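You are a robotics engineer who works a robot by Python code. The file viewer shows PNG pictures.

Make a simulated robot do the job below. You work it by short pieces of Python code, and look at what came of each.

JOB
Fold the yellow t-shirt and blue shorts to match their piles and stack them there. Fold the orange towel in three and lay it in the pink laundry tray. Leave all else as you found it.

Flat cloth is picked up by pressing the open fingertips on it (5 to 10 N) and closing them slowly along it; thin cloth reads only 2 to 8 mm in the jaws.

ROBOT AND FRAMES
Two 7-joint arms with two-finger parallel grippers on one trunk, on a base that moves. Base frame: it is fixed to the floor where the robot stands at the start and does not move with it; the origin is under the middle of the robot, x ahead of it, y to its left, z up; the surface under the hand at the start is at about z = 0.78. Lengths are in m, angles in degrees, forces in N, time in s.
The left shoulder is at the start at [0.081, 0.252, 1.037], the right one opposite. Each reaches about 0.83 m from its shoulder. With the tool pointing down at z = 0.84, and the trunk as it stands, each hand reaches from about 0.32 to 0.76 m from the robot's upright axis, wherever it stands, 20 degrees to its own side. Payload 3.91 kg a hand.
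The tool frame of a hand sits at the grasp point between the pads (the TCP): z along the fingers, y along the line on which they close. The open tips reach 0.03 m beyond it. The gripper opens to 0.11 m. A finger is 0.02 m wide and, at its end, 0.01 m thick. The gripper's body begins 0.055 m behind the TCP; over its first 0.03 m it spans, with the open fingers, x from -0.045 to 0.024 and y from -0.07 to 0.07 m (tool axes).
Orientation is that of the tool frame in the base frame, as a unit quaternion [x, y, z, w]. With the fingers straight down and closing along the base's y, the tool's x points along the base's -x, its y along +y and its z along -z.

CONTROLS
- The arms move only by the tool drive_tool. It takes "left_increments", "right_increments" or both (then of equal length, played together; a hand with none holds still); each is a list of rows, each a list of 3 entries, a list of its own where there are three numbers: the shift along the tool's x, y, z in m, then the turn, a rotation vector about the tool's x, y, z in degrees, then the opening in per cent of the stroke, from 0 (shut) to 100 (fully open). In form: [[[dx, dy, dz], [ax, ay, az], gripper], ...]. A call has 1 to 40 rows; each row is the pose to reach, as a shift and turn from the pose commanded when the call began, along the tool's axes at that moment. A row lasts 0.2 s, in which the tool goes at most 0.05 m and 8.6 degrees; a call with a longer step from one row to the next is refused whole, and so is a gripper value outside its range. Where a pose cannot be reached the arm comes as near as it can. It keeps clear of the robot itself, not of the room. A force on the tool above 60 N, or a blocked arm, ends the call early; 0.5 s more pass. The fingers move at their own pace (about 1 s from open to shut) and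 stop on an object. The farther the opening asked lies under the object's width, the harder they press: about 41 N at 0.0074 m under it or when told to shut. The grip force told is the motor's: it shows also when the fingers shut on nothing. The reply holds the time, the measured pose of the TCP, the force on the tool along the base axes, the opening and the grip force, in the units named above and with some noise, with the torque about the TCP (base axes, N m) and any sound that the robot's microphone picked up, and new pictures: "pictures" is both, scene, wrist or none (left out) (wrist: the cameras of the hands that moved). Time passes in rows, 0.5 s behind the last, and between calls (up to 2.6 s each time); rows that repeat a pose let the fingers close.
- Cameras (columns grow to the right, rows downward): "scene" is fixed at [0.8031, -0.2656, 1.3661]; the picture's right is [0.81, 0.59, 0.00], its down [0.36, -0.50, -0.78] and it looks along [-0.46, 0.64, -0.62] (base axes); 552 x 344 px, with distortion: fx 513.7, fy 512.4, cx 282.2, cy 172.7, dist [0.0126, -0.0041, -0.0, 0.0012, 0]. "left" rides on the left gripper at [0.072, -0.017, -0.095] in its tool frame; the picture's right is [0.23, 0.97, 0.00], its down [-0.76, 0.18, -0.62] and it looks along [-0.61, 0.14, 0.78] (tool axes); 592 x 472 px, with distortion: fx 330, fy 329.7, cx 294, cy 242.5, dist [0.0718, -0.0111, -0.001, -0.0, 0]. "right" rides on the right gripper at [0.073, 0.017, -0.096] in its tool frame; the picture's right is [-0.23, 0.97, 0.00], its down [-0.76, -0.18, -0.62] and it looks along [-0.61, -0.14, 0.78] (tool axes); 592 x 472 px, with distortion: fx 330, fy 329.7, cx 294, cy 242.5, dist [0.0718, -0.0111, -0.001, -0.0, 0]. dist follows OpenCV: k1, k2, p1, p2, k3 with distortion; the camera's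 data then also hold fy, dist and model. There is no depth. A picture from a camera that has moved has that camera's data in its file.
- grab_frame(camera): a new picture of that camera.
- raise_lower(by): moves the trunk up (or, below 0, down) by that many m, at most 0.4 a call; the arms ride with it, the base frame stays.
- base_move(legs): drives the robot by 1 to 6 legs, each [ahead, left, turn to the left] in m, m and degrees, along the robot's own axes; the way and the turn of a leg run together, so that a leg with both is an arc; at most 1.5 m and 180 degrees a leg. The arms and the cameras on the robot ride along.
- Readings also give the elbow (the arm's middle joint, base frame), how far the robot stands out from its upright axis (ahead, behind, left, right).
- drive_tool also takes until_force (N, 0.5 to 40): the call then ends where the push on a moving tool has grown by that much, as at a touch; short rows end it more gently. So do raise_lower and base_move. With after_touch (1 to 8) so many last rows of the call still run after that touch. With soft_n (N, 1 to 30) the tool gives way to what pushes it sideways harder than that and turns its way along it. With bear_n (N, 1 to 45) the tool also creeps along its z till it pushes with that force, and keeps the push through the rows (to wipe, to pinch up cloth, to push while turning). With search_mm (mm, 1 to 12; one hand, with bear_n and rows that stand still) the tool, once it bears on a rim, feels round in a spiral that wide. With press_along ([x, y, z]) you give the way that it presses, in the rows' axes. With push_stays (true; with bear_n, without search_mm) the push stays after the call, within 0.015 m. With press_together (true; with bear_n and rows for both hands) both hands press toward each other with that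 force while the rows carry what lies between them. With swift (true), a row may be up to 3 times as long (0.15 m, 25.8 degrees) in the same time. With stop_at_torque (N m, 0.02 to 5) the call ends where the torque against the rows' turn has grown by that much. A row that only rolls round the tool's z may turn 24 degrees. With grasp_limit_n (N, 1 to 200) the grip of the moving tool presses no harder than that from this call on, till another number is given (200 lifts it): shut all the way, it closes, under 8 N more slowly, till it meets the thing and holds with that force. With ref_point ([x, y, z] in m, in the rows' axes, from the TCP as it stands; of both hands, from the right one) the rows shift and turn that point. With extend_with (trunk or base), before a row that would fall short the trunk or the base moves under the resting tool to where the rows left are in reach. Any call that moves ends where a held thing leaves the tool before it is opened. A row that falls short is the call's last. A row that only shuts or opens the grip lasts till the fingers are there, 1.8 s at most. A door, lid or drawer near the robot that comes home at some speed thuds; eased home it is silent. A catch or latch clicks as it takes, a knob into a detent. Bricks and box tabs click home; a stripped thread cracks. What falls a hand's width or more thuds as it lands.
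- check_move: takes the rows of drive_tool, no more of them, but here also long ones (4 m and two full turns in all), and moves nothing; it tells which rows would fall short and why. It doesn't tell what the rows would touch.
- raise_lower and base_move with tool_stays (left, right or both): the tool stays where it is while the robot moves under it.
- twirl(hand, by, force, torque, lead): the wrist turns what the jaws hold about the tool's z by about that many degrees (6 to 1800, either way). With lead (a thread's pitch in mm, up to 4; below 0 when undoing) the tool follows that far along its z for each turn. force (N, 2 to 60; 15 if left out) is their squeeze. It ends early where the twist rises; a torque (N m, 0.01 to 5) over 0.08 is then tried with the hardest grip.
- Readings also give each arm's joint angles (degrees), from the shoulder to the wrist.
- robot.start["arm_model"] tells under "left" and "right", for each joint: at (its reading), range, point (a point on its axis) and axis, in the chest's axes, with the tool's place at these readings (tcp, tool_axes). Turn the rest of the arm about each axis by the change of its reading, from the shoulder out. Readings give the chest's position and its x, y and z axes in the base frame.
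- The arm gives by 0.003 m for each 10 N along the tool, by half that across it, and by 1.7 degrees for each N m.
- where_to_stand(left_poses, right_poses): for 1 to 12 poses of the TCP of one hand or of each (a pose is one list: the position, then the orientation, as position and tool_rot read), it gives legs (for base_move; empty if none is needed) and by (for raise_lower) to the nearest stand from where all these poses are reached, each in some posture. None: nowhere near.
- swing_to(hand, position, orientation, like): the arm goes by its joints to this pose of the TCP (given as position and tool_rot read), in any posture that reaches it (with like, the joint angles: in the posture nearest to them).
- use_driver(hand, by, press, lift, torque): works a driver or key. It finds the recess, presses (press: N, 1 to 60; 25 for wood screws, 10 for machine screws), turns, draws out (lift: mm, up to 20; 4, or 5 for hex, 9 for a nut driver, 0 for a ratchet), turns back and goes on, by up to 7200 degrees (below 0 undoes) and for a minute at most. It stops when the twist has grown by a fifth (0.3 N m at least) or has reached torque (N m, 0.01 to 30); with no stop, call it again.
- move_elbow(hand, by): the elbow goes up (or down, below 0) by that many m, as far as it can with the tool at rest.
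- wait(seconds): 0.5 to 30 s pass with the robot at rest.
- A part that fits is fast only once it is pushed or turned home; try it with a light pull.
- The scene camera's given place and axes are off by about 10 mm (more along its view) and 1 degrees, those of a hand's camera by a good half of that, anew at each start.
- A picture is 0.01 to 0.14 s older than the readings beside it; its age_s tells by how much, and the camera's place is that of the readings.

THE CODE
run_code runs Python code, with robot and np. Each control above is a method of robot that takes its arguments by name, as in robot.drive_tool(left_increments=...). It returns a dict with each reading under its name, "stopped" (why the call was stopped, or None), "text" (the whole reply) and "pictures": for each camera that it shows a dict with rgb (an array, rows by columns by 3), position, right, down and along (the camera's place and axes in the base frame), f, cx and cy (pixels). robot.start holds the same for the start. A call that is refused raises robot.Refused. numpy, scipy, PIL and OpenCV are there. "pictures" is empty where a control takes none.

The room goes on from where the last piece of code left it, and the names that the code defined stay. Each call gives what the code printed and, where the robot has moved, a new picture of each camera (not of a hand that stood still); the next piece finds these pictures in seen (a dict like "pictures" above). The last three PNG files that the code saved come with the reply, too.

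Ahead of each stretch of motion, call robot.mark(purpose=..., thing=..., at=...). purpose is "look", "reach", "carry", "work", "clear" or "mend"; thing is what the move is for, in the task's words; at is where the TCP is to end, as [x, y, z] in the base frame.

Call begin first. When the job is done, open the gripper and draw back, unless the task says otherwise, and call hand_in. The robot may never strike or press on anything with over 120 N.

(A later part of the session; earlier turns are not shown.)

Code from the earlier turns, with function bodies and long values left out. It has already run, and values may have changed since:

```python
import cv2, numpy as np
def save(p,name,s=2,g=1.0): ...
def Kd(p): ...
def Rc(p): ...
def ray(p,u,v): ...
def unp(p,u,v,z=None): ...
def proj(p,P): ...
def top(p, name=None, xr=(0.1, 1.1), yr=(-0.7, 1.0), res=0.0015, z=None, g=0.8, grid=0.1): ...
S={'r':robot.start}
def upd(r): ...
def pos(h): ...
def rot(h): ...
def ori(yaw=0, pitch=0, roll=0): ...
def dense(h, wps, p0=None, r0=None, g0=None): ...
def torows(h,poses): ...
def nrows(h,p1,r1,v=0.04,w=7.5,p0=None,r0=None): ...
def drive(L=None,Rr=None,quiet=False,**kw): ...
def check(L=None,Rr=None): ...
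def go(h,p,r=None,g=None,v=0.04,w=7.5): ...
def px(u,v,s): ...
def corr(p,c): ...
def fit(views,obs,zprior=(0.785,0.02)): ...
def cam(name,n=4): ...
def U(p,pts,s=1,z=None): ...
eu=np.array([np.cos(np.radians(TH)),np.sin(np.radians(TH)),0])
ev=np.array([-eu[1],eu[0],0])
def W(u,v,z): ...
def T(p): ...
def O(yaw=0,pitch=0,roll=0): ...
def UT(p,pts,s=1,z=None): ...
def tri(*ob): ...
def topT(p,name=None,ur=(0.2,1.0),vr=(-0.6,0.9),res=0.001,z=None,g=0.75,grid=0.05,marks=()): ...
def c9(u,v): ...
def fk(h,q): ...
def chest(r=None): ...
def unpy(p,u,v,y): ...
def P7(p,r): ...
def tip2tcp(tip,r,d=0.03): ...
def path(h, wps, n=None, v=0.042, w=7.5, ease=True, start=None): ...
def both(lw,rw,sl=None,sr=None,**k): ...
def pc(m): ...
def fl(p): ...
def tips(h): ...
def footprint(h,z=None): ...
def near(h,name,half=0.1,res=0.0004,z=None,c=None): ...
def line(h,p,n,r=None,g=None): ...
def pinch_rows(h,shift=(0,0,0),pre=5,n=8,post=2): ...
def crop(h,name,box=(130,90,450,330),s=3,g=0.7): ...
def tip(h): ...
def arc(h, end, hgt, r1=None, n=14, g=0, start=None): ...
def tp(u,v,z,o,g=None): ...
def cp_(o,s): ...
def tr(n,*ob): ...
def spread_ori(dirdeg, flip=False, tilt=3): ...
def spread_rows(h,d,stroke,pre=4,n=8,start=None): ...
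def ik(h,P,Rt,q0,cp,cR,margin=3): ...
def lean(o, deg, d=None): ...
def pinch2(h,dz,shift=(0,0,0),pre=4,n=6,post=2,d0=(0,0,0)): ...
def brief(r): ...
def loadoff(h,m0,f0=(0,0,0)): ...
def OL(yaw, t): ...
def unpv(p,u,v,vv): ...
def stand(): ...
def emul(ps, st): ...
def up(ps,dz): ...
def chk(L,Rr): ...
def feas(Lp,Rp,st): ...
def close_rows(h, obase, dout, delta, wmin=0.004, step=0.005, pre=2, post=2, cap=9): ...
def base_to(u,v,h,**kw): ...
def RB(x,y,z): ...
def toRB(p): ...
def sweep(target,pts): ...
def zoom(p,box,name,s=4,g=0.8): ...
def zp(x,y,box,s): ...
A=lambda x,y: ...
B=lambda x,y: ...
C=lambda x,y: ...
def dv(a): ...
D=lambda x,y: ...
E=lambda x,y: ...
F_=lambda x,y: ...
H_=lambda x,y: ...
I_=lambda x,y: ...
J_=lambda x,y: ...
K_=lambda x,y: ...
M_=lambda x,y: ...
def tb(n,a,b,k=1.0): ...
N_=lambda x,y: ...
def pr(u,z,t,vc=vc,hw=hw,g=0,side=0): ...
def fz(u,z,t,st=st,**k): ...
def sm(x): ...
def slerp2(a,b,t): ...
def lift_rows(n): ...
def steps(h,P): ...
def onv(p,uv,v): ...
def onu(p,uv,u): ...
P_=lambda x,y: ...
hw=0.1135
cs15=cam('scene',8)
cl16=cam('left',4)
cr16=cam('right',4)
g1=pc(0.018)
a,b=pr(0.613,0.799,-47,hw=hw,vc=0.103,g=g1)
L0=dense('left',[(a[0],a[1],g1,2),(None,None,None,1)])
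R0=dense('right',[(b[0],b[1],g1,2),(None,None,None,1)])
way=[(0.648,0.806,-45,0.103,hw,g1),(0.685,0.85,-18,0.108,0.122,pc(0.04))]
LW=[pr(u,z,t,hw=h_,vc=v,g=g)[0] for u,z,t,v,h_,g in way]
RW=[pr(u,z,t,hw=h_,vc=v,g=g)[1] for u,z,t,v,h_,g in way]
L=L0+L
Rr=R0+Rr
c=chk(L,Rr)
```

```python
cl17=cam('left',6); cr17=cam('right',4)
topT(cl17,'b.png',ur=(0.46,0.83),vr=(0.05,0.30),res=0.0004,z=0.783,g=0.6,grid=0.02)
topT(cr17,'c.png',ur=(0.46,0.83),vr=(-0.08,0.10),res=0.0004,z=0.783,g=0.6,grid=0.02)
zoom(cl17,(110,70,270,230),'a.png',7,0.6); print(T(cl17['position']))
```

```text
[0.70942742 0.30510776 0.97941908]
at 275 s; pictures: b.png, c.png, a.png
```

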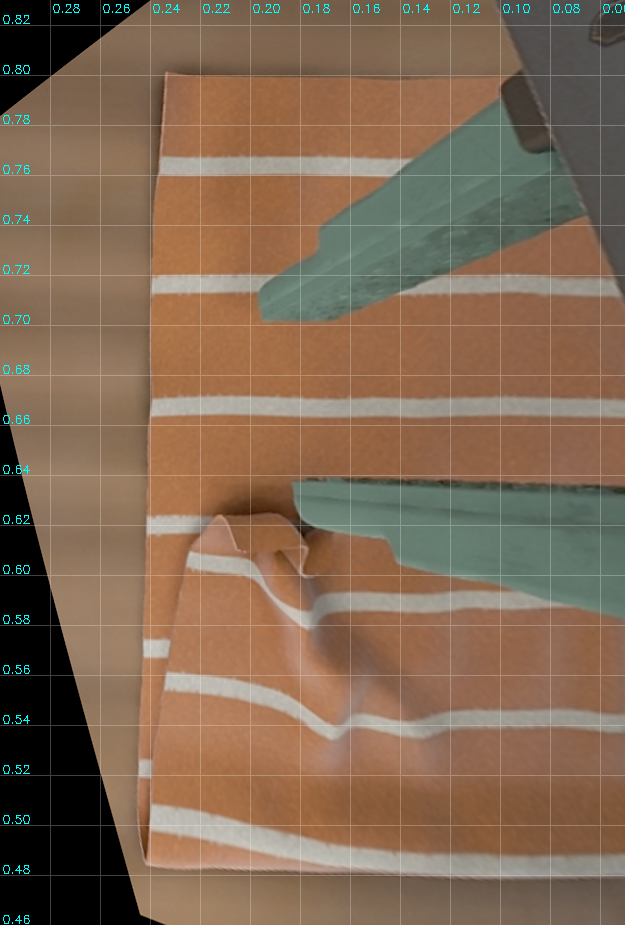

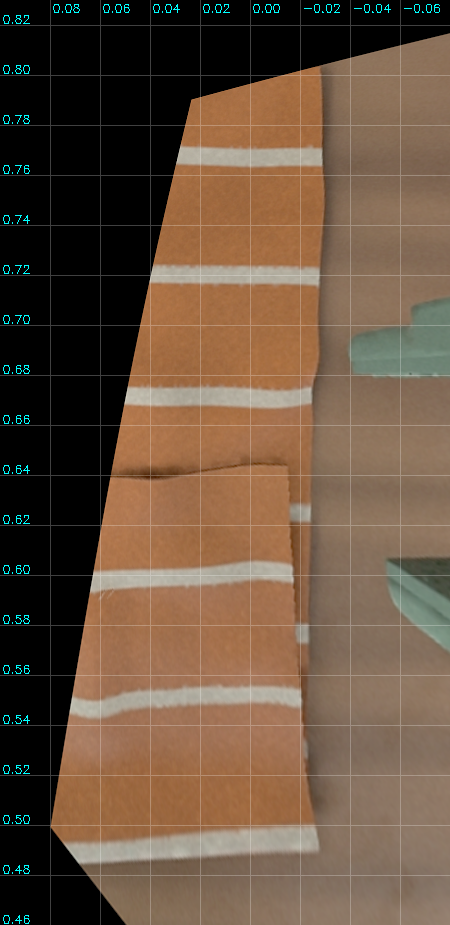

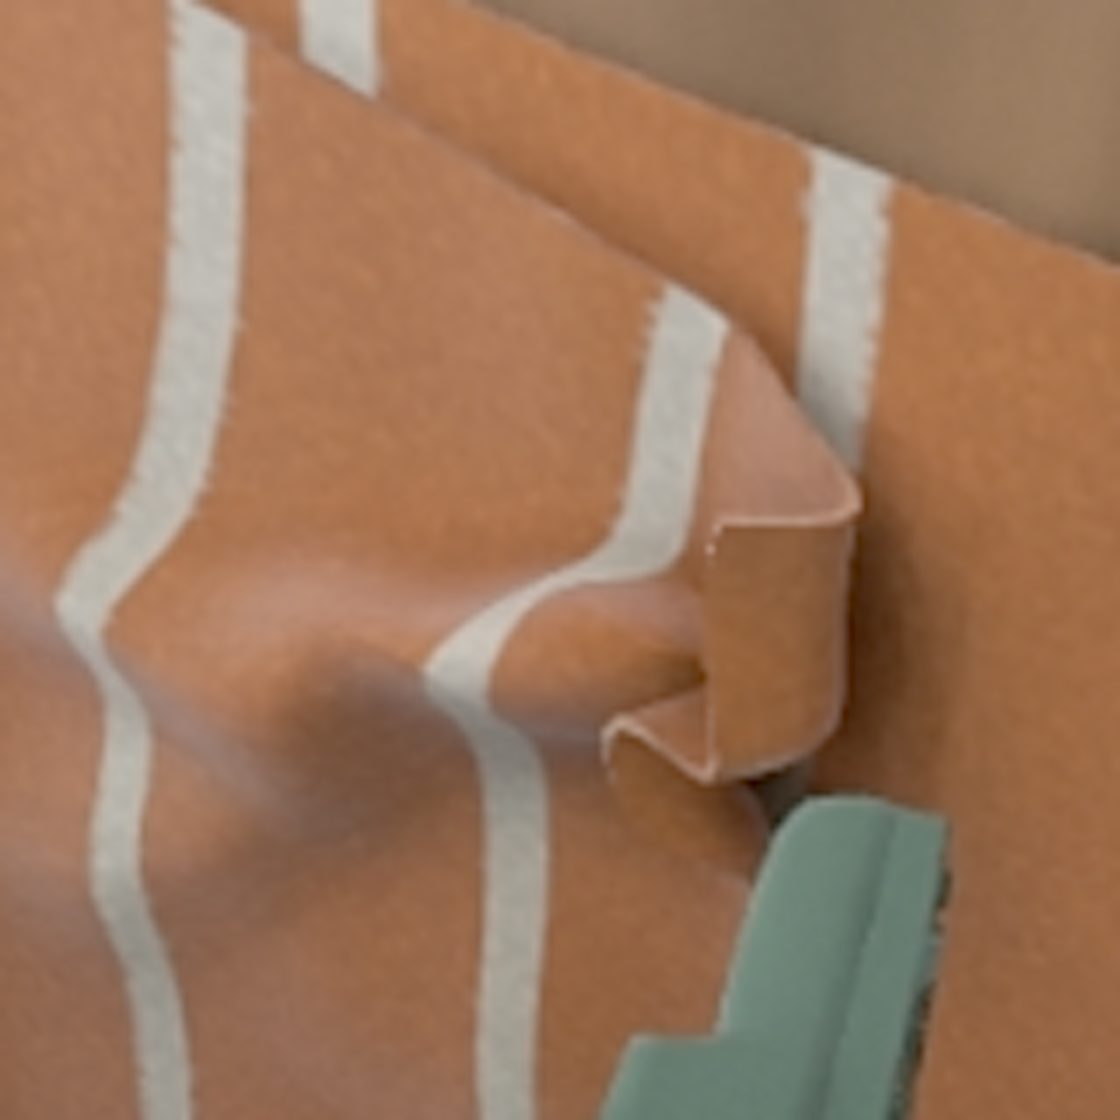

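```python
osp,dsp=spread_ori(51,False,2.2)
robot.mark(purpose='work',thing='orange towel (smooth the folded corner)',at=fl(W(0.61,0.197,0.815)))
LW=[tp(0.60,0.17,0.825,slerp2(rot('left'),osp,0.8),0),tp(0.577,0.158,0.786,osp,0)]
RW=[tp(0.76,-0.013,0.84,O(-90),pc(0.04)),tp(0.79,-0.013,0.815,O(-90),pc(0.04))]
L,Rr=both(LW,RW,v=0.022,w=7)
c=chk(L,Rr); print(len(L),c)
if not c:
    r=drive(L,Rr)
    cl18=cam('left',4); zoom(cl18,(150,60,480,330),'a.png',3,0.6)
```

```text
10 {}
t=277.2 stopped=None
 left p=[0.5453 0.2448 0.8157] zax=[ 0.02  0.04 -1.  ] yax=[0.5  0.86 0.04] F=[-0.1, 0.3, 0.4] w=0.0000 gf=32.3 J=[ 146   16 -121  107  103  -63   43] el=[0.43, 0.4891, 1.1459]
 right p=[0.7823 0.111  0.845 ] zax=[-0.  0. -1.] yax=[0.99 0.16 0.  ] F=[-0.1, 0.0, -0.4] w=0.0400 gf=0.1 J=[ 134    5 -121   44  -60   78  -57] el=[0.539, -0.073, 1.0851]
at 277 s; pictures: scene, right, left, a.png
```

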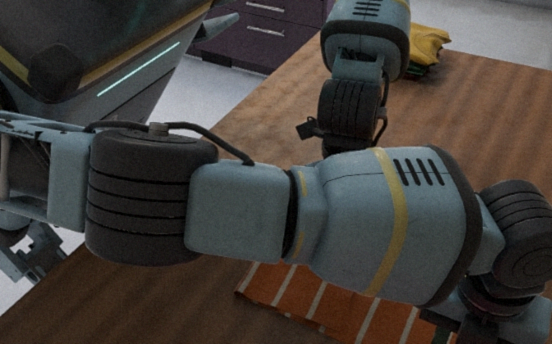

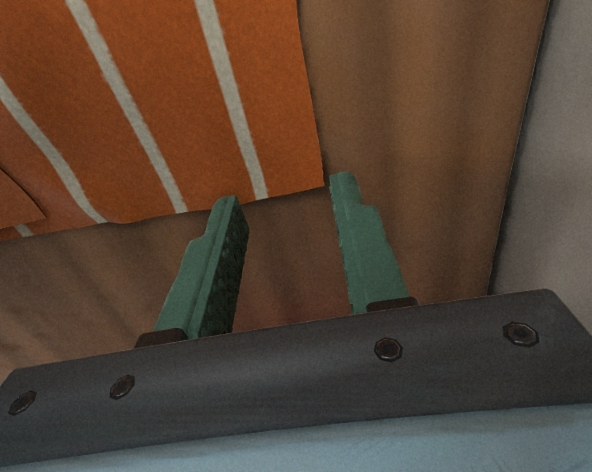

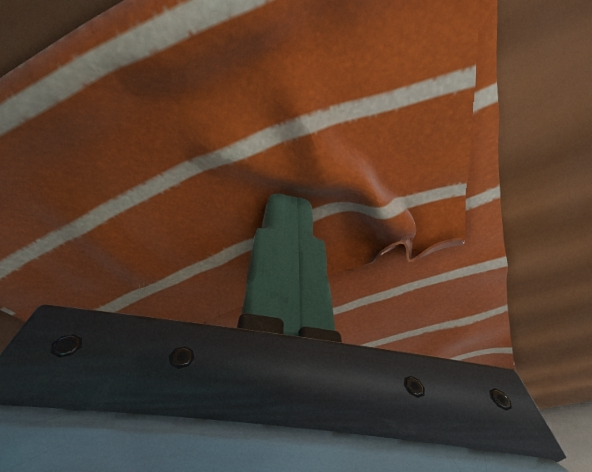

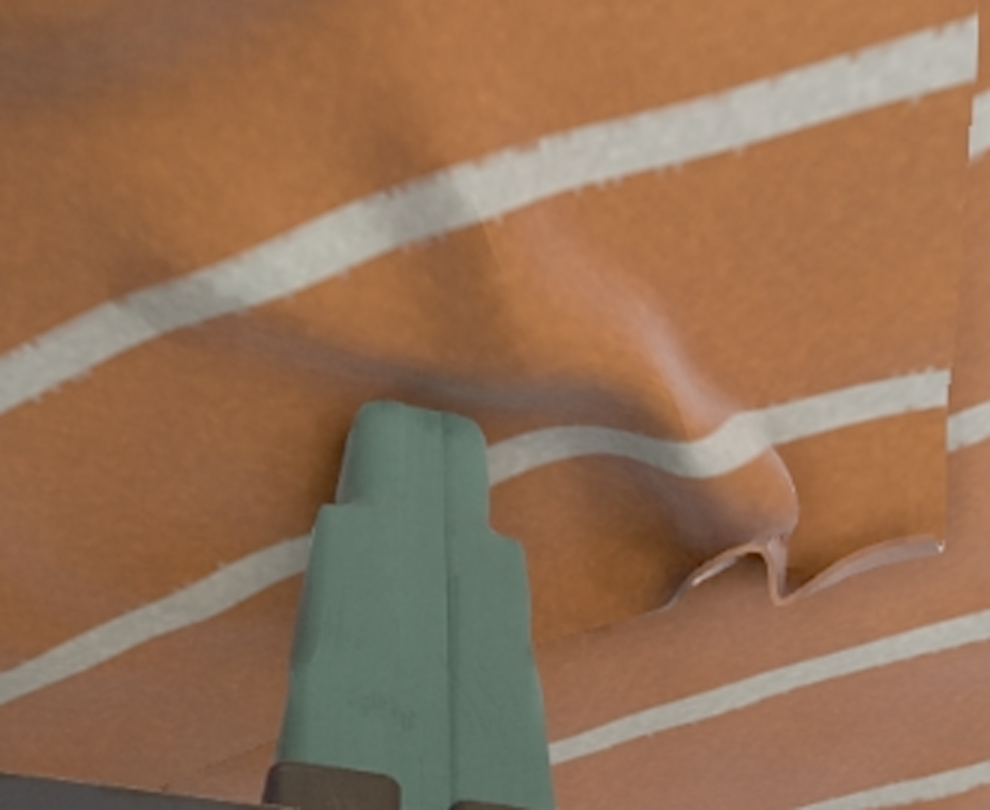

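```python
rows=spread_rows('left',dsp,0.098,pre=4,n=9)
r=drive(rows,bear_n=3)
print(T(tip('left')))
cl19=cam('left',4); save(cl19,'l.png',2,0.6)
```

```text
t=280.2 stopped=None
 left p=[0.5694 0.2878 0.8128] zax=[ 0.02  0.03 -1.  ] yax=[0.49 0.87 0.03] F=[0.2, -1.1, 3.3] w=0.0984 gf=0.1 J=[ 144   22 -122  104  103  -64   36] el=[0.4199, 0.5199, 1.136]
 right p=[0.7823 0.1109 0.845 ] zax=[-0.  0. -1.] yax=[0.99 0.16 0.  ] F=[-0.1, -0.2, -0.3] w=0.0400 gf=0.0 J=[ 134    5 -121   44  -60   78  -57] el=[0.539, -0.073, 1.0851]
[0.60812918 0.19591573 0.78281754]
at 280 s; pictures: scene, left, l.png
```

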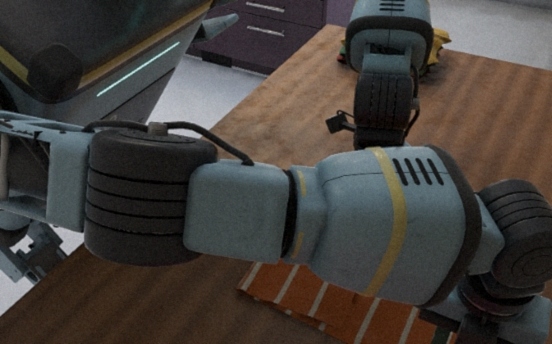

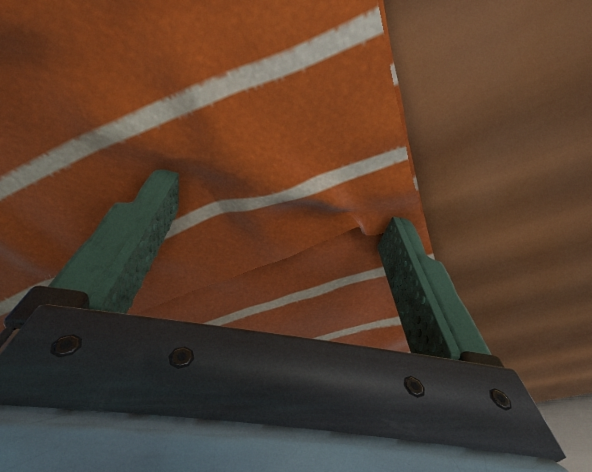

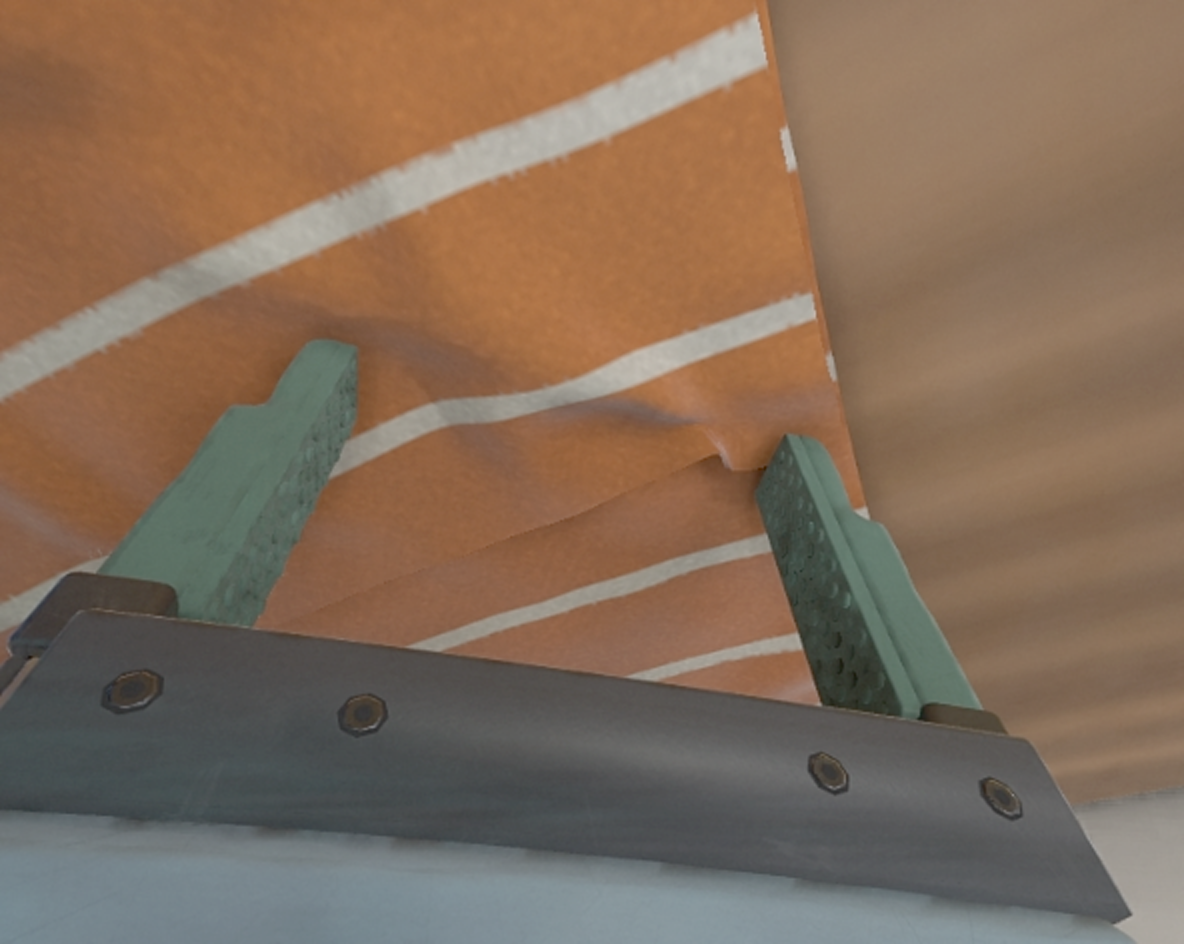

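```python
robot.mark(purpose='reach',thing='orange towel (far corners)',at=fl(W(0.796,0.235,0.81)))
t0=T(tip('left'))
LW=[tp(t0[0],t0[1],0.81,rot('left'),pc(0.098)),tp(0.70,0.22,0.84,O(-65),pc(0.07)),tp(0.792,0.235,0.815,O(-90),pc(0.04))]
L=path('left',LW,v=0.028,w=7)
c=chk(L,None); print(len(L),c)
if not c:
    r=drive(L)
    cl20=cam('left',4); cr20=cam('right',4)
    topT(cl20,'a.png',ur=(0.60,0.85),vr=(0.12,0.30),res=0.0003,z=0.781,g=0.6,grid=0.02,marks=footprint('left'))
    topT(cr20,'b.png',ur=(0.60,0.85),vr=(-0.08,0.10),res=0.0003,z=0.781,g=0.6,grid=0.02,marks=footprint('right'))
```

```text
11 {}
t=282.9 stopped=None
 left p=[0.7456 0.3551 0.8443] zax=[-0.    0.01 -1.  ] yax=[ 0.99  0.15 -0.  ] F=[0.2, -0.1, 0.0] w=0.0405 gf=0.0 J=[ 131   10 -111   46  109  -82  -56] el=[0.4571, 0.456, 1.0711]
 right p=[0.7824 0.111  0.845 ] zax=[-0.  0. -1.] yax=[0.99 0.16 0.  ] F=[0.0, -0.1, -0.1] w=0.0400 gf=0.2 J=[ 134    5 -121   44  -60   78  -57] el=[0.539, -0.073, 1.0851]
at 283 s; pictures: scene, left, a.png, b.png
```

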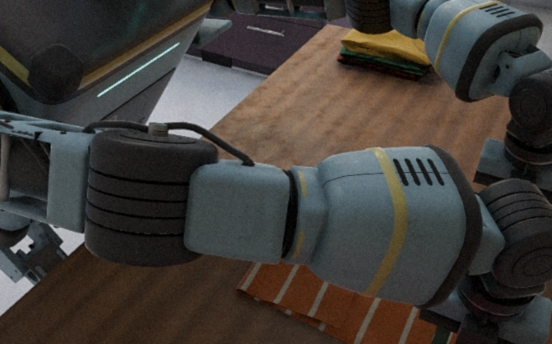

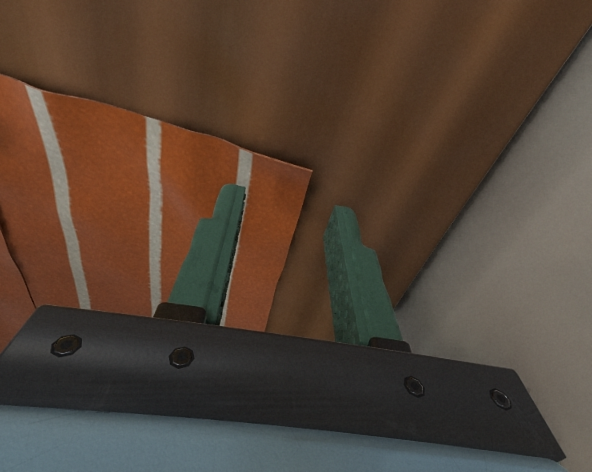

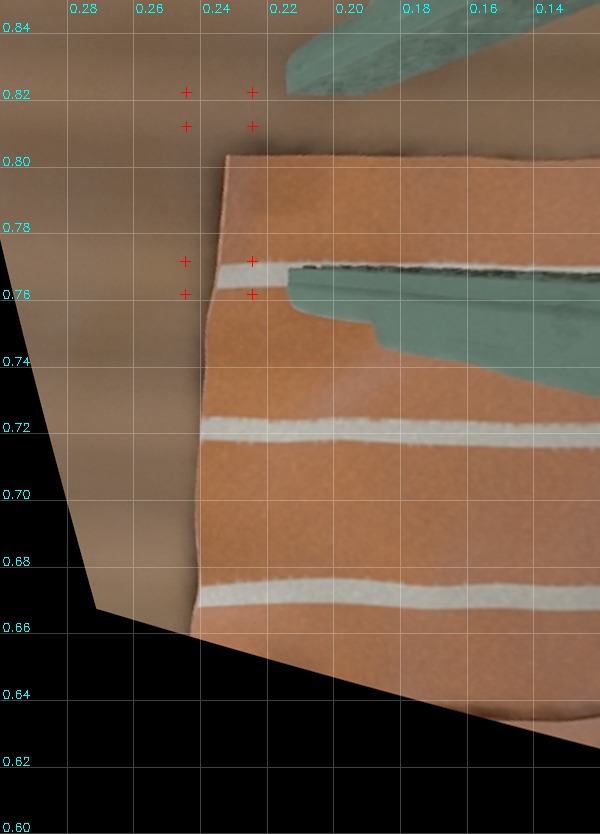

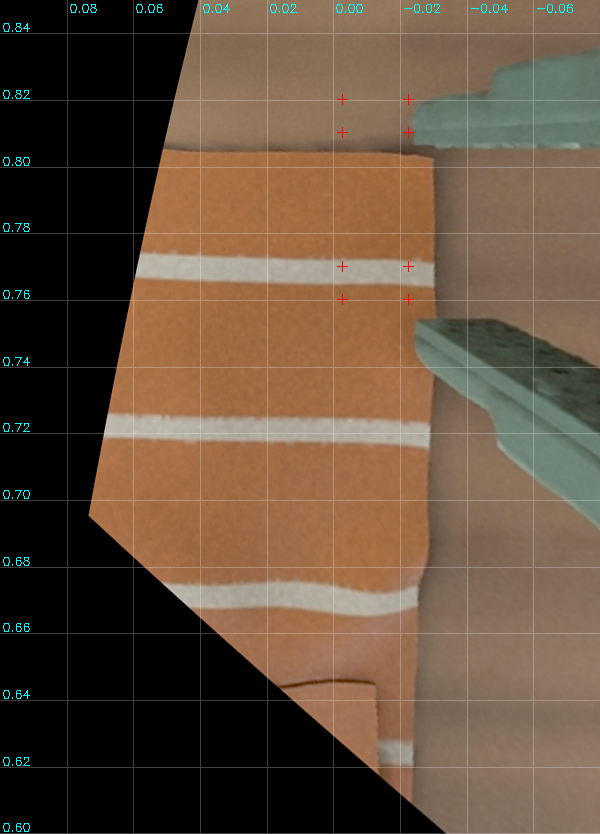

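```python
M0={h:np.array(S['r'][h+'_moment']) for h in('left','right')}; F0={h:np.array(S['r'][h+'_contact_force']) for h in('left','right')}
o1=lean(O(-90),-1.4)
L,Rr=both([tp(0.798,0.229,0.783,o1,pc(0.04))],[tp(0.799,-0.015,0.783,o1,pc(0.04))],v=0.012)
c=chk(L,Rr); print(len(L),c)
if not c:
    drive(L,Rr,quiet=True)
    r=drive([L[-1]]*5,[Rr[-1]]*5,bear_n=7)
    for h in('left','right'): print(h,T(tip(h)),loadoff(h,M0[h],F0[h]))
    cl21=cam('left',3); cr21=cam('right',3)
    zoom(cl21,(170,110,420,330),'a.png',4,0.6); zoom(cr21,(170,110,420,330),'b.png',4,0.6)
```

```text
3 {}
t=285.1 stopped=None
 left p=[0.7519 0.3505 0.8093] zax=[-0.02  0.   -1.  ] yax=[ 0.99  0.16 -0.02] F=[1.0, 0.2, 7.2] w=0.0403 gf=0.1 J=[ 126    6 -110   38  108  -81  -60] el=[0.4639, 0.4342, 1.043]
 right p=[0.7918 0.1101 0.8111] zax=[-0.01 -0.   -1.  ] yax=[ 0.99  0.16 -0.01] F=[-1.4, 0.0, 7.0] w=0.0398 gf=0.0 J=[ 129    1 -121   35  -61   78  -62] el=[0.539, -0.0531, 1.0529]
   ! left_mean force : [0.17, 0.29, 5.33]
   ! right_mean force : [-1.28, 0.01, 6.36]
left [0.79676437 0.22874561 0.77930894] -0.013705009983404588
right [ 0.79885187 -0.01508705  0.781103  ] 0.018840524758117323
at 285 s; pictures: scene, right, left, a.png, b.png
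```

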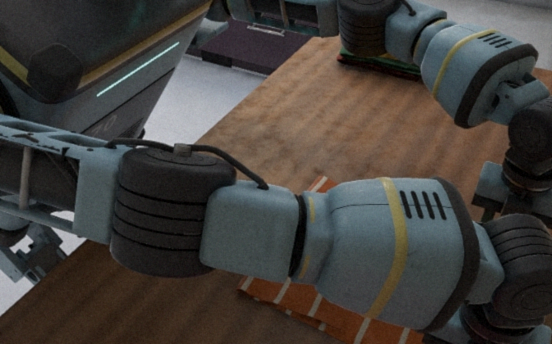

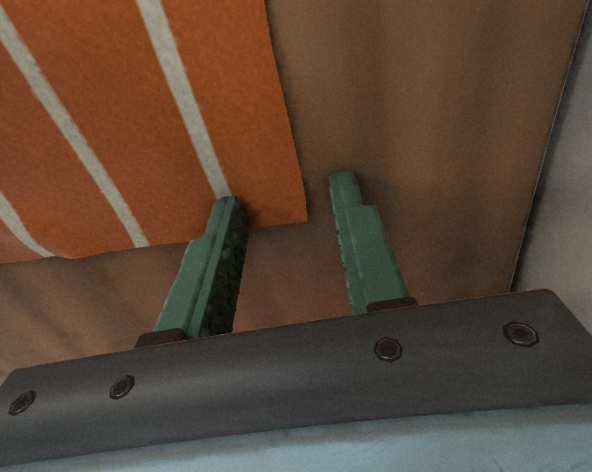

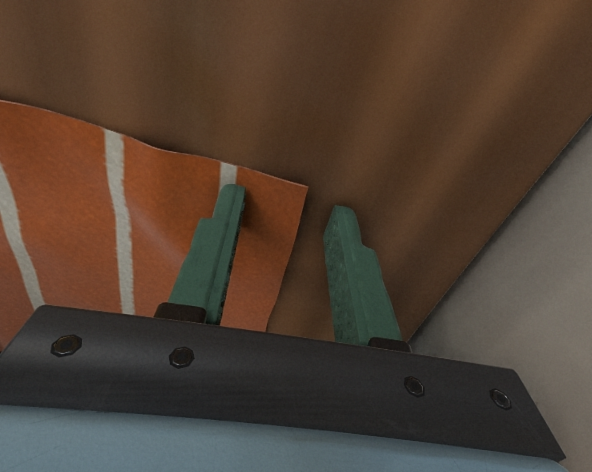

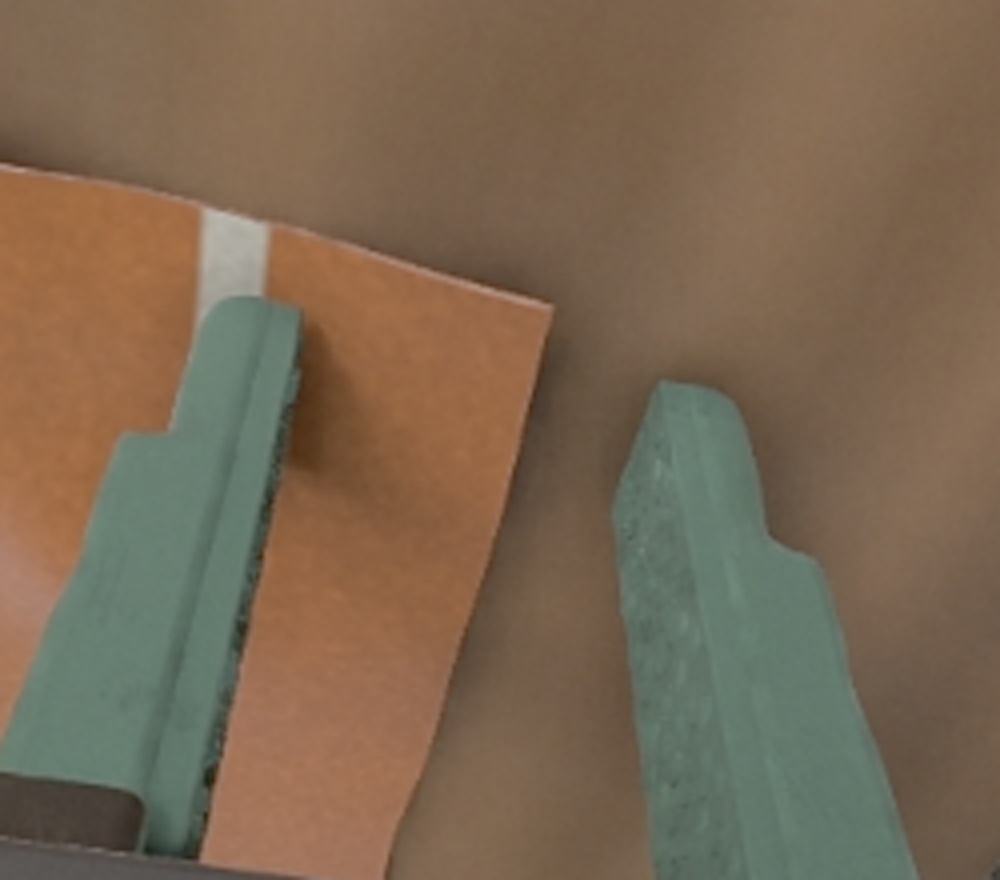

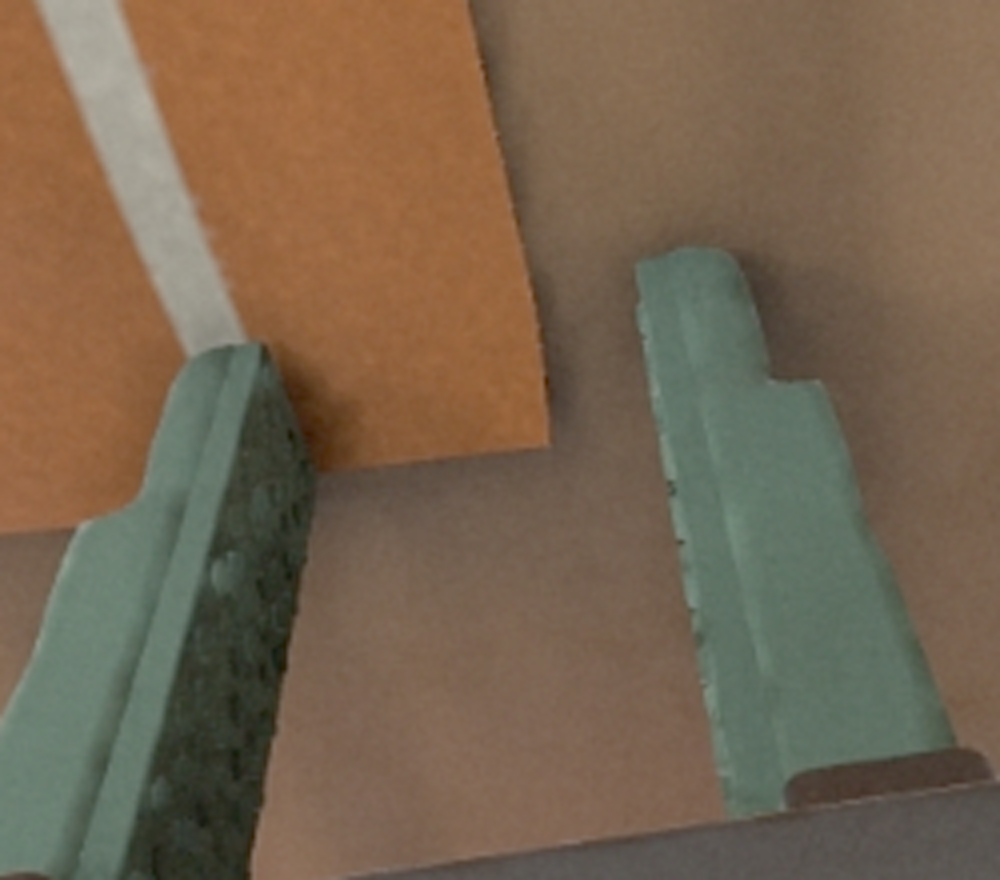

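```python
robot.mark(purpose='work',thing='orange towel (pinch far corners)',at=fl(pos('right')))
L=close_rows('left',O(-90),eu,0.0015,pre=1,cap=5); Rr=close_rows('right',O(-90),eu,0.0007,pre=1,cap=3)
r=drive(L,Rr,bear_n=7)
for h in('left','right'): print(h,T(tip(h)))
cl22=cam('left',3); cr22=cam('right',3)
zoom(cl22,(170,110,420,330),'a.png',4,0.6); zoom(cr22,(170,110,420,330),'b.png',4,0.6)
```

```text
t=287.7 stopped=None
 left p=[0.7375 0.3488 0.8095] zax=[-0.09 -0.01 -1.  ] yax=[ 0.98  0.16 -0.09] F=[1.3, 0.3, 7.3] w=0.0018 gf=40.6 J=[ 126    7 -109   40  109  -84  -59] el=[0.4621, 0.4409, 1.0429]
 right p=[0.7761 0.1073 0.8109] zax=[-0.05 -0.01 -1.  ] yax=[ 0.99  0.15 -0.05] F=[1.6, 0.4, 6.3] w=0.0030 gf=7.2 J=[ 130    4 -121   41  -60   78  -58] el=[0.5409, -0.0679, 1.0621]
   ! left_mean force : [1.31, 0.44, 6.96]
   ! right_mean force : [1.64, 0.2, 6.37]
left [0.78035087 0.22916652 0.77961584]
right [ 0.78180202 -0.01539141  0.78093898]
at 288 s; pictures: scene, right, left, a.png, b.png
```

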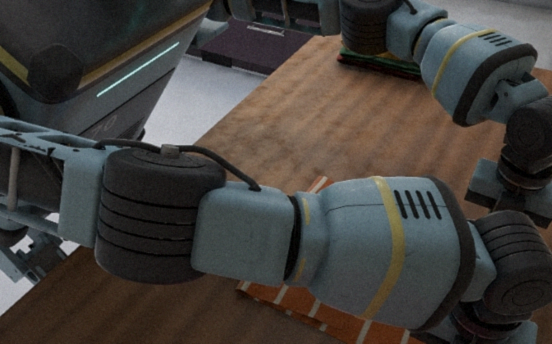

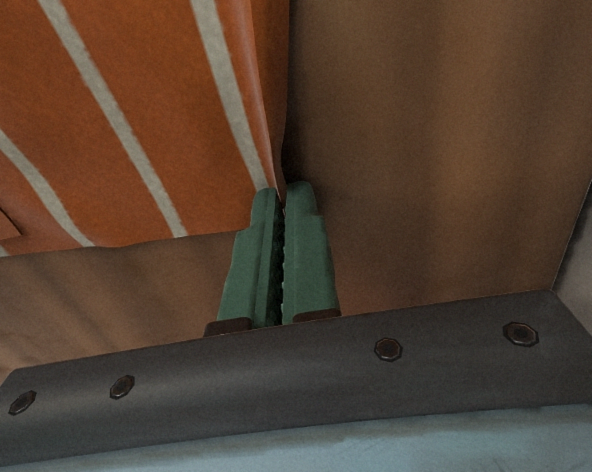

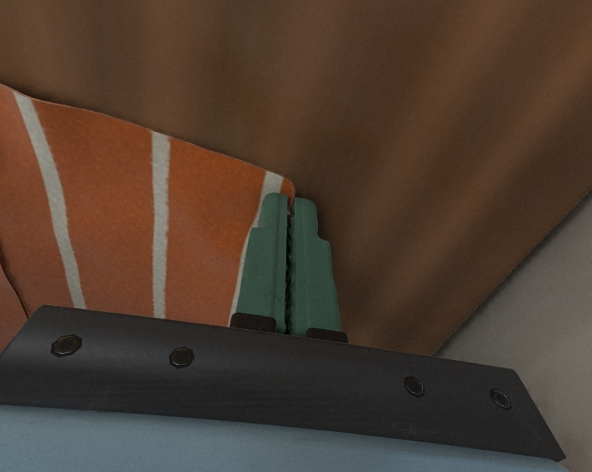

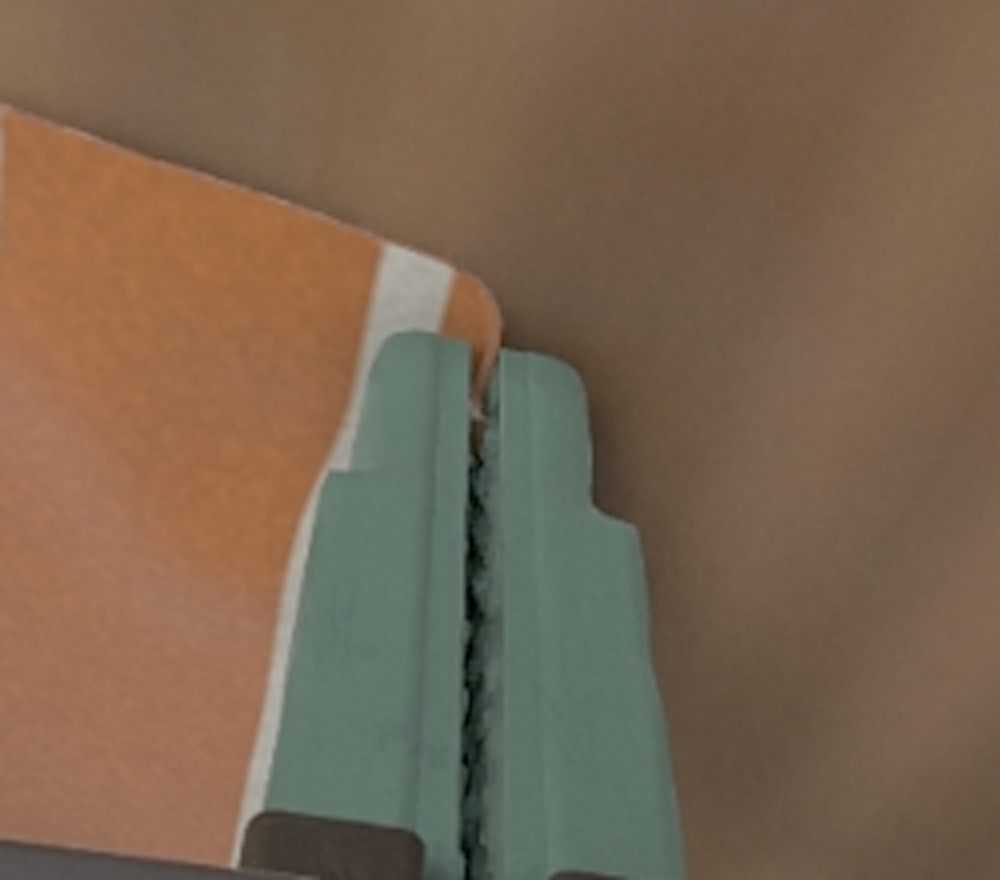

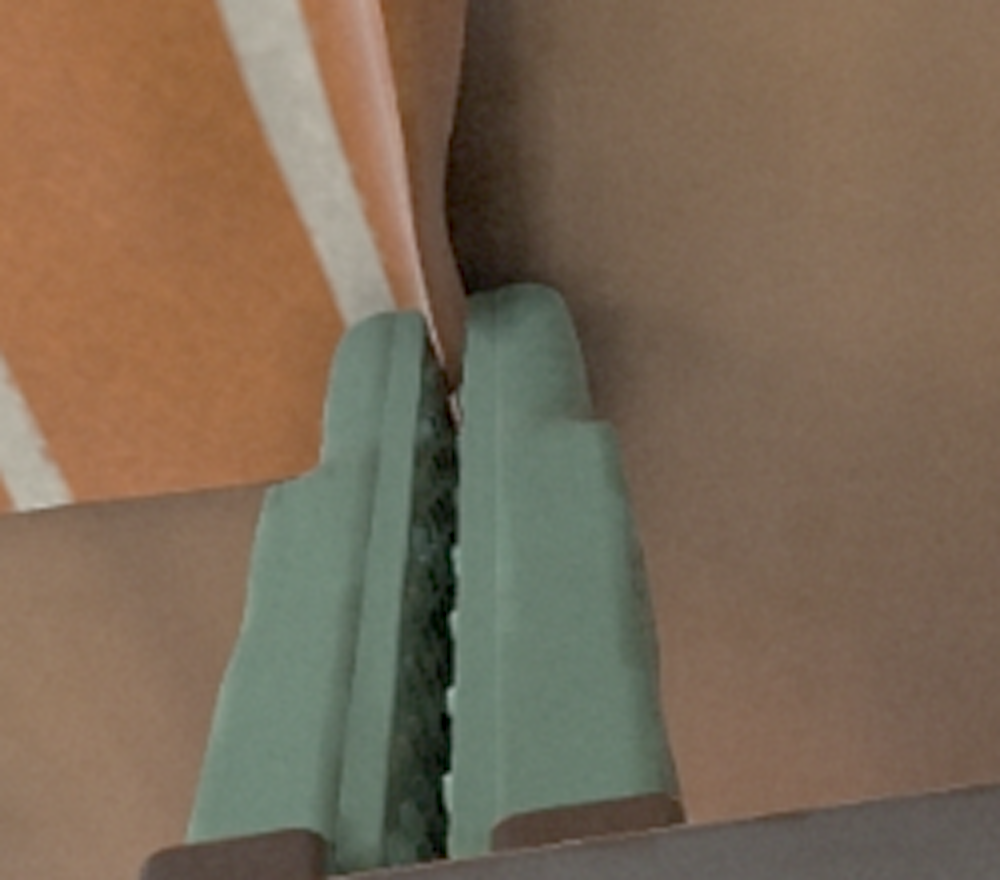

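```python
vc2=0.107; hw2=0.1218
for u,z in[(0.527,0.80),(0.495,0.812),(0.47,0.85)]:
    print(u,z,[(t,fz(u,z,t,vc=vc2,hw=hw2)) for t in(15,25,30,35,40,45)])
for side in(10,20):
  for u,z in[(0.527,0.80),(0.495,0.812)]:
    print(side,u,z,[(t,fz(u,z,t,vc=vc2,hw=hw2,side=side)) for t in(15,25,30,35,40,45)])
```

```text
0.527 0.8 [(15, '.'), (25, '.'), (30, '.'), (35, 'L'), (40, 'LR'), (45, 'LR')]
0.495 0.812 [(15, '.'), (25, 'L'), (30, 'LR'), (35, 'LR'), (40, 'LR'), (45, 'LR')]
0.47 0.85 [(15, 'L'), (25, 'LR'), (30, 'LR'), (35, 'LR'), (40, 'LR'), (45, 'LR')]
10 0.527 0.8 [(15, '.'), (25, '.'), (30, 'L'), (35, 'LR'), (40, 'LR'), (45, 'LR')]
10 0.495 0.812 [(15, '.'), (25, 'LR'), (30, 'LR'), (35, 'LR'), (40, 'LR'), (45, 'LR')]
20 0.527 0.8 [(15, '.'), (25, '.'), (30, 'LR'), (35, 'LR'), (40, 'LR'), (45, 'LR')]
20 0.495 0.812 [(15, '.'), (25, 'LR'), (30, 'LR'), (35, 'LR'), (40, 'LR'), (45, 'LR')]
at 288 s; pictures: scene
```

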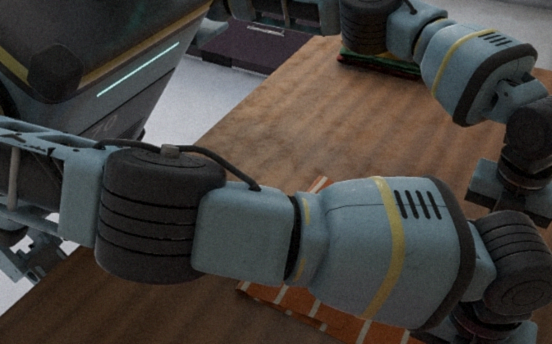

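```python
print(S['r']['stands out'])
def oT(t,yaw=0): return lean(O(yaw),t,-ev)
def fr(h,P,st):
    rows=[emul(p,st) for p in P]
    c=chk(rows,None) if h=='left' else chk(None,rows)
    return c.get(h,([],''))
for st in [(0.11,0.097,0),(0.11,0.0,0),(0.09,0.02,15),(0.09,0.08,15),(0.07,0.05,25),(0.11,-0.05,0)]:
    out=[]
    for t0,t1 in[(15,20),(30,30),(45,30)]:
        P=[tp(0.70,-0.1,1.08,oT(0),0),tp(0.772,-0.33,1.09,oT(t0/2),0),tp(0.772,-0.475,1.05,oT(t0),0),tp(0.772,-0.40,0.97,oT(t0),0),tp(0.772,-0.31,0.88,oT(t1),0),tp(0.772,-0.225,0.795,oT(t1),0)]
        out.append(((t0,t1),fr('right',P,st)[0]))
    print(st,out)
```

```text
[0.74, 0.32, 0.34, 0.33]
(0.11, 0.097, 0) [((15, 20), [2, 3, 4, 5]), ((30, 30), [2, 3, 4]), ((45, 30), [2, 3, 4])]
(0.11, 0.0, 0) [((15, 20), [2, 3, 4]), ((30, 30), [2, 3]), ((45, 30), [])]
(0.09, 0.02, 15) [((15, 20), [3, 4]), ((30, 30), [3]), ((45, 30), [])]
(0.09, 0.08, 15) [((15, 20), [2, 3, 4]), ((30, 30), [2, 3, 4]), ((45, 30), [3])]
(0.07, 0.05, 25) [((15, 20), [2, 3, 4]), ((30, 30), [2, 3, 4]), ((45, 30), [2, 3, 4])]
(0.11, -0.05, 0) [((15, 20), [3]), ((30, 30), []), ((45, 30), [])]
at 288 s; pictures: scene
```

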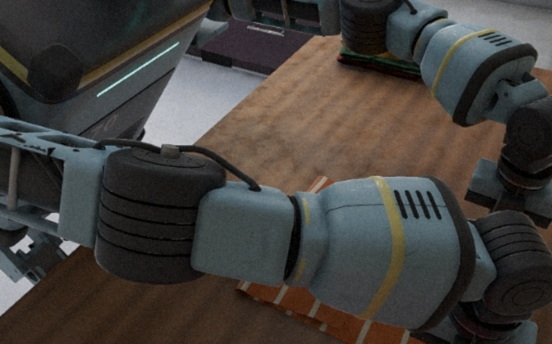

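```python
robot.mark(purpose='work',thing='orange towel (second fold)',at=fl(W(0.51,-0.015,0.82)))
way=[(0.768,0.818,2),(0.735,0.855,12),(0.70,0.872,20)]
LW=[pr(u,z,t,hw=hw2-0.001,vc=vc2)[0] for u,z,t in way]; RW=[pr(u,z,t,hw=hw2-0.001,vc=vc2)[1] for u,z,t in way]
L,Rr=both(LW,RW,v=0.022,w=5)
c=chk(L,Rr); print(len(L),c)
if not c:
    r=drive(L,Rr)
    cl23=cam('left',2); cr23=cam('right',2); save(cl23,'l.png',1.5,0.7); save(cr23,'r.png',1.5,0.7)
```

```text
7 {}
t=289.6 stopped=None
 left p=[0.6445 0.3331 0.8974] zax=[ 0.34  0.04 -0.94] yax=[0.93 0.15 0.34] F=[-0.4, 0.0, 0.5] w=0.0018 gf=40.8 J=[ 147   30 -113  102   88  -68  -18] el=[0.392, 0.56, 1.1452]
 right p=[0.6831 0.0939 0.8967] zax=[ 0.33  0.06 -0.94] yax=[0.93 0.15 0.33] F=[0.3, -0.7, -0.2] w=0.0028 gf=5.7 J=[ 151   25 -119  100  -87   63  -18] el=[0.512, -0.1909, 1.1669]
at 290 s; pictures: scene, right, left, l.png, r.png
```

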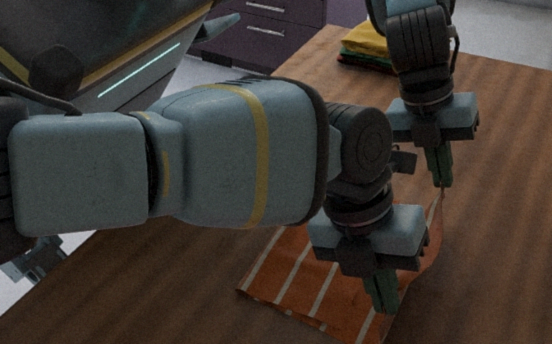

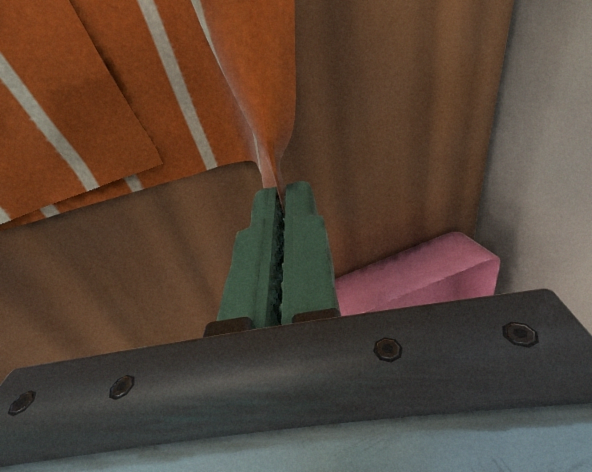

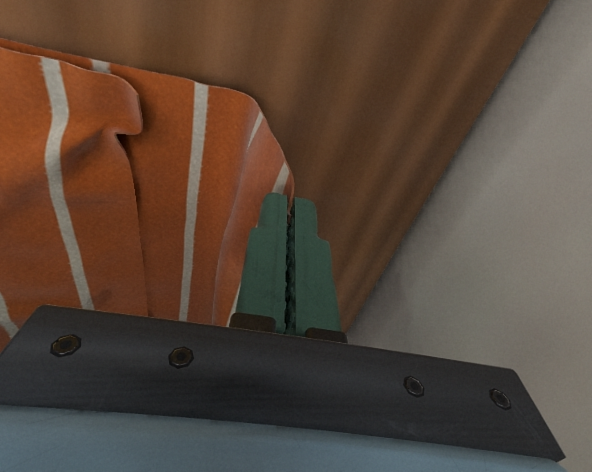

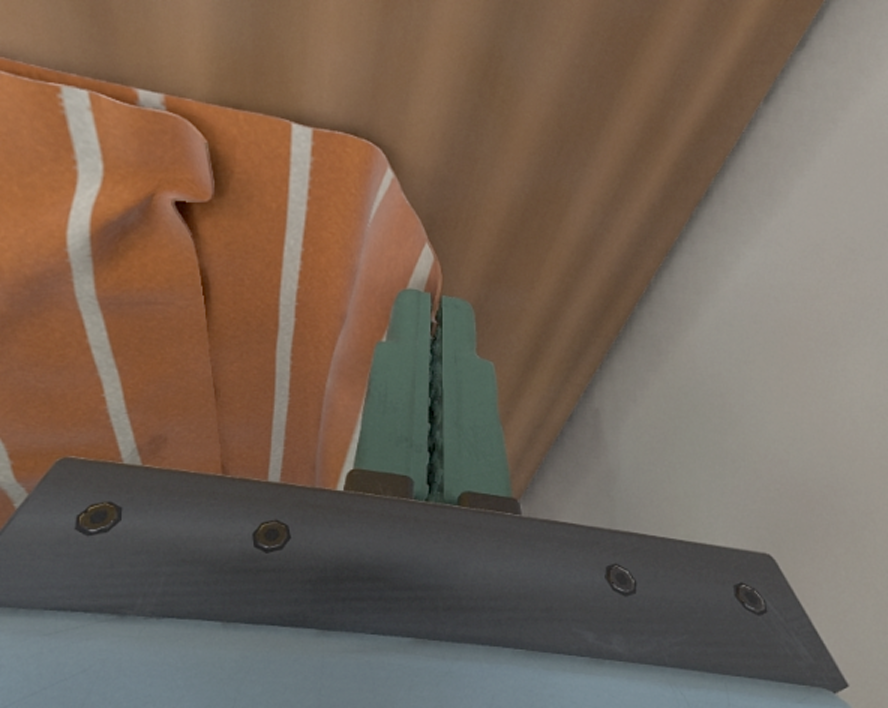

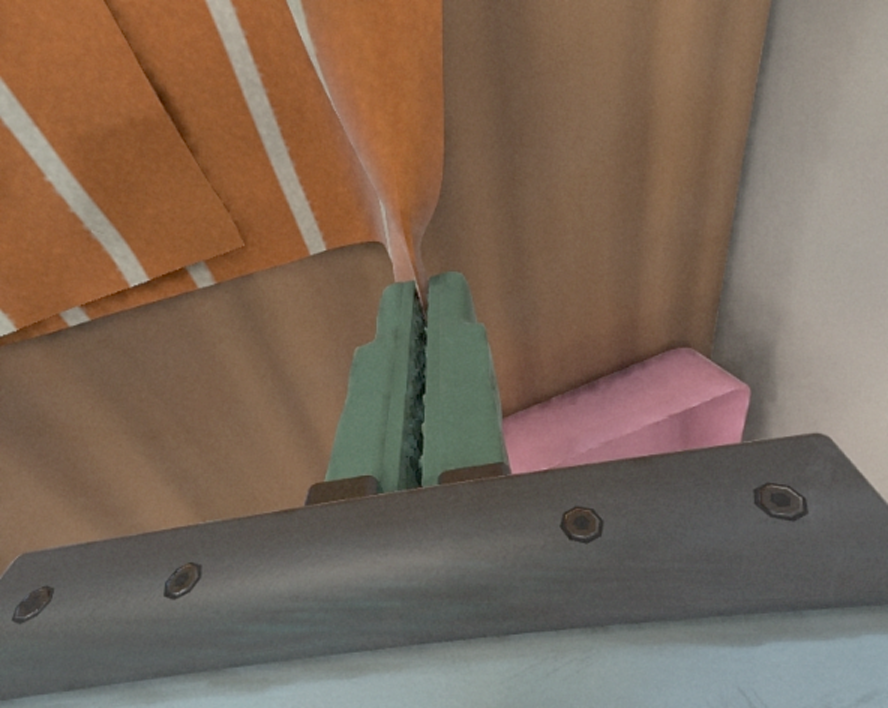

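```python
s0=stand()
r=base_to(s0[0]-0.09,s0[1],s0[2])
print(T(tip('left')),T(tip('right')))
way=[(0.565,0.845,35),(0.531,0.805,46)]
LW=[pr(u,z,t,hw=hw2-0.001,vc=vc2)[0] for u,z,t in way]; RW=[pr(u,z,t,hw=hw2-0.001,vc=vc2)[1] for u,z,t in way]
L,Rr=both(LW,RW,v=0.02,w=5)
c=chk(L,Rr); print(len(L),c)
if not c:
    r=drive(L,Rr); print(T(r['right_elbow']))
```

```text
leg [-0.09 -0.    0.  ] -> [0.024 0.099 0.2  ] None
[0.61134613 0.22956895 0.86809247] [ 0.61269913 -0.01267386  0.86801194]
7 {}
t=293.2 stopped=None
 left p=[0.467  0.3048 0.827 ] zax=[ 0.71  0.11 -0.69] yax=[0.69 0.11 0.72] F=[-0.6, 0.0, 0.4] w=0.0018 gf=40.6 J=[ 141   31 -124  134   37  -78   28] el=[0.3122, 0.554, 1.1058]
 right p=[0.5043 0.0665 0.8268] zax=[ 0.71  0.12 -0.7 ] yax=[0.69 0.11 0.72] F=[0.5, -1.1, -0.5] w=0.0028 gf=6.1 J=[ 141   26 -124  133 -142   78   30] el=[0.4418, -0.2141, 1.1121]
[ 0.40286809 -0.28057682  1.1121    ]
at 293 s; pictures: scene, right, left
```

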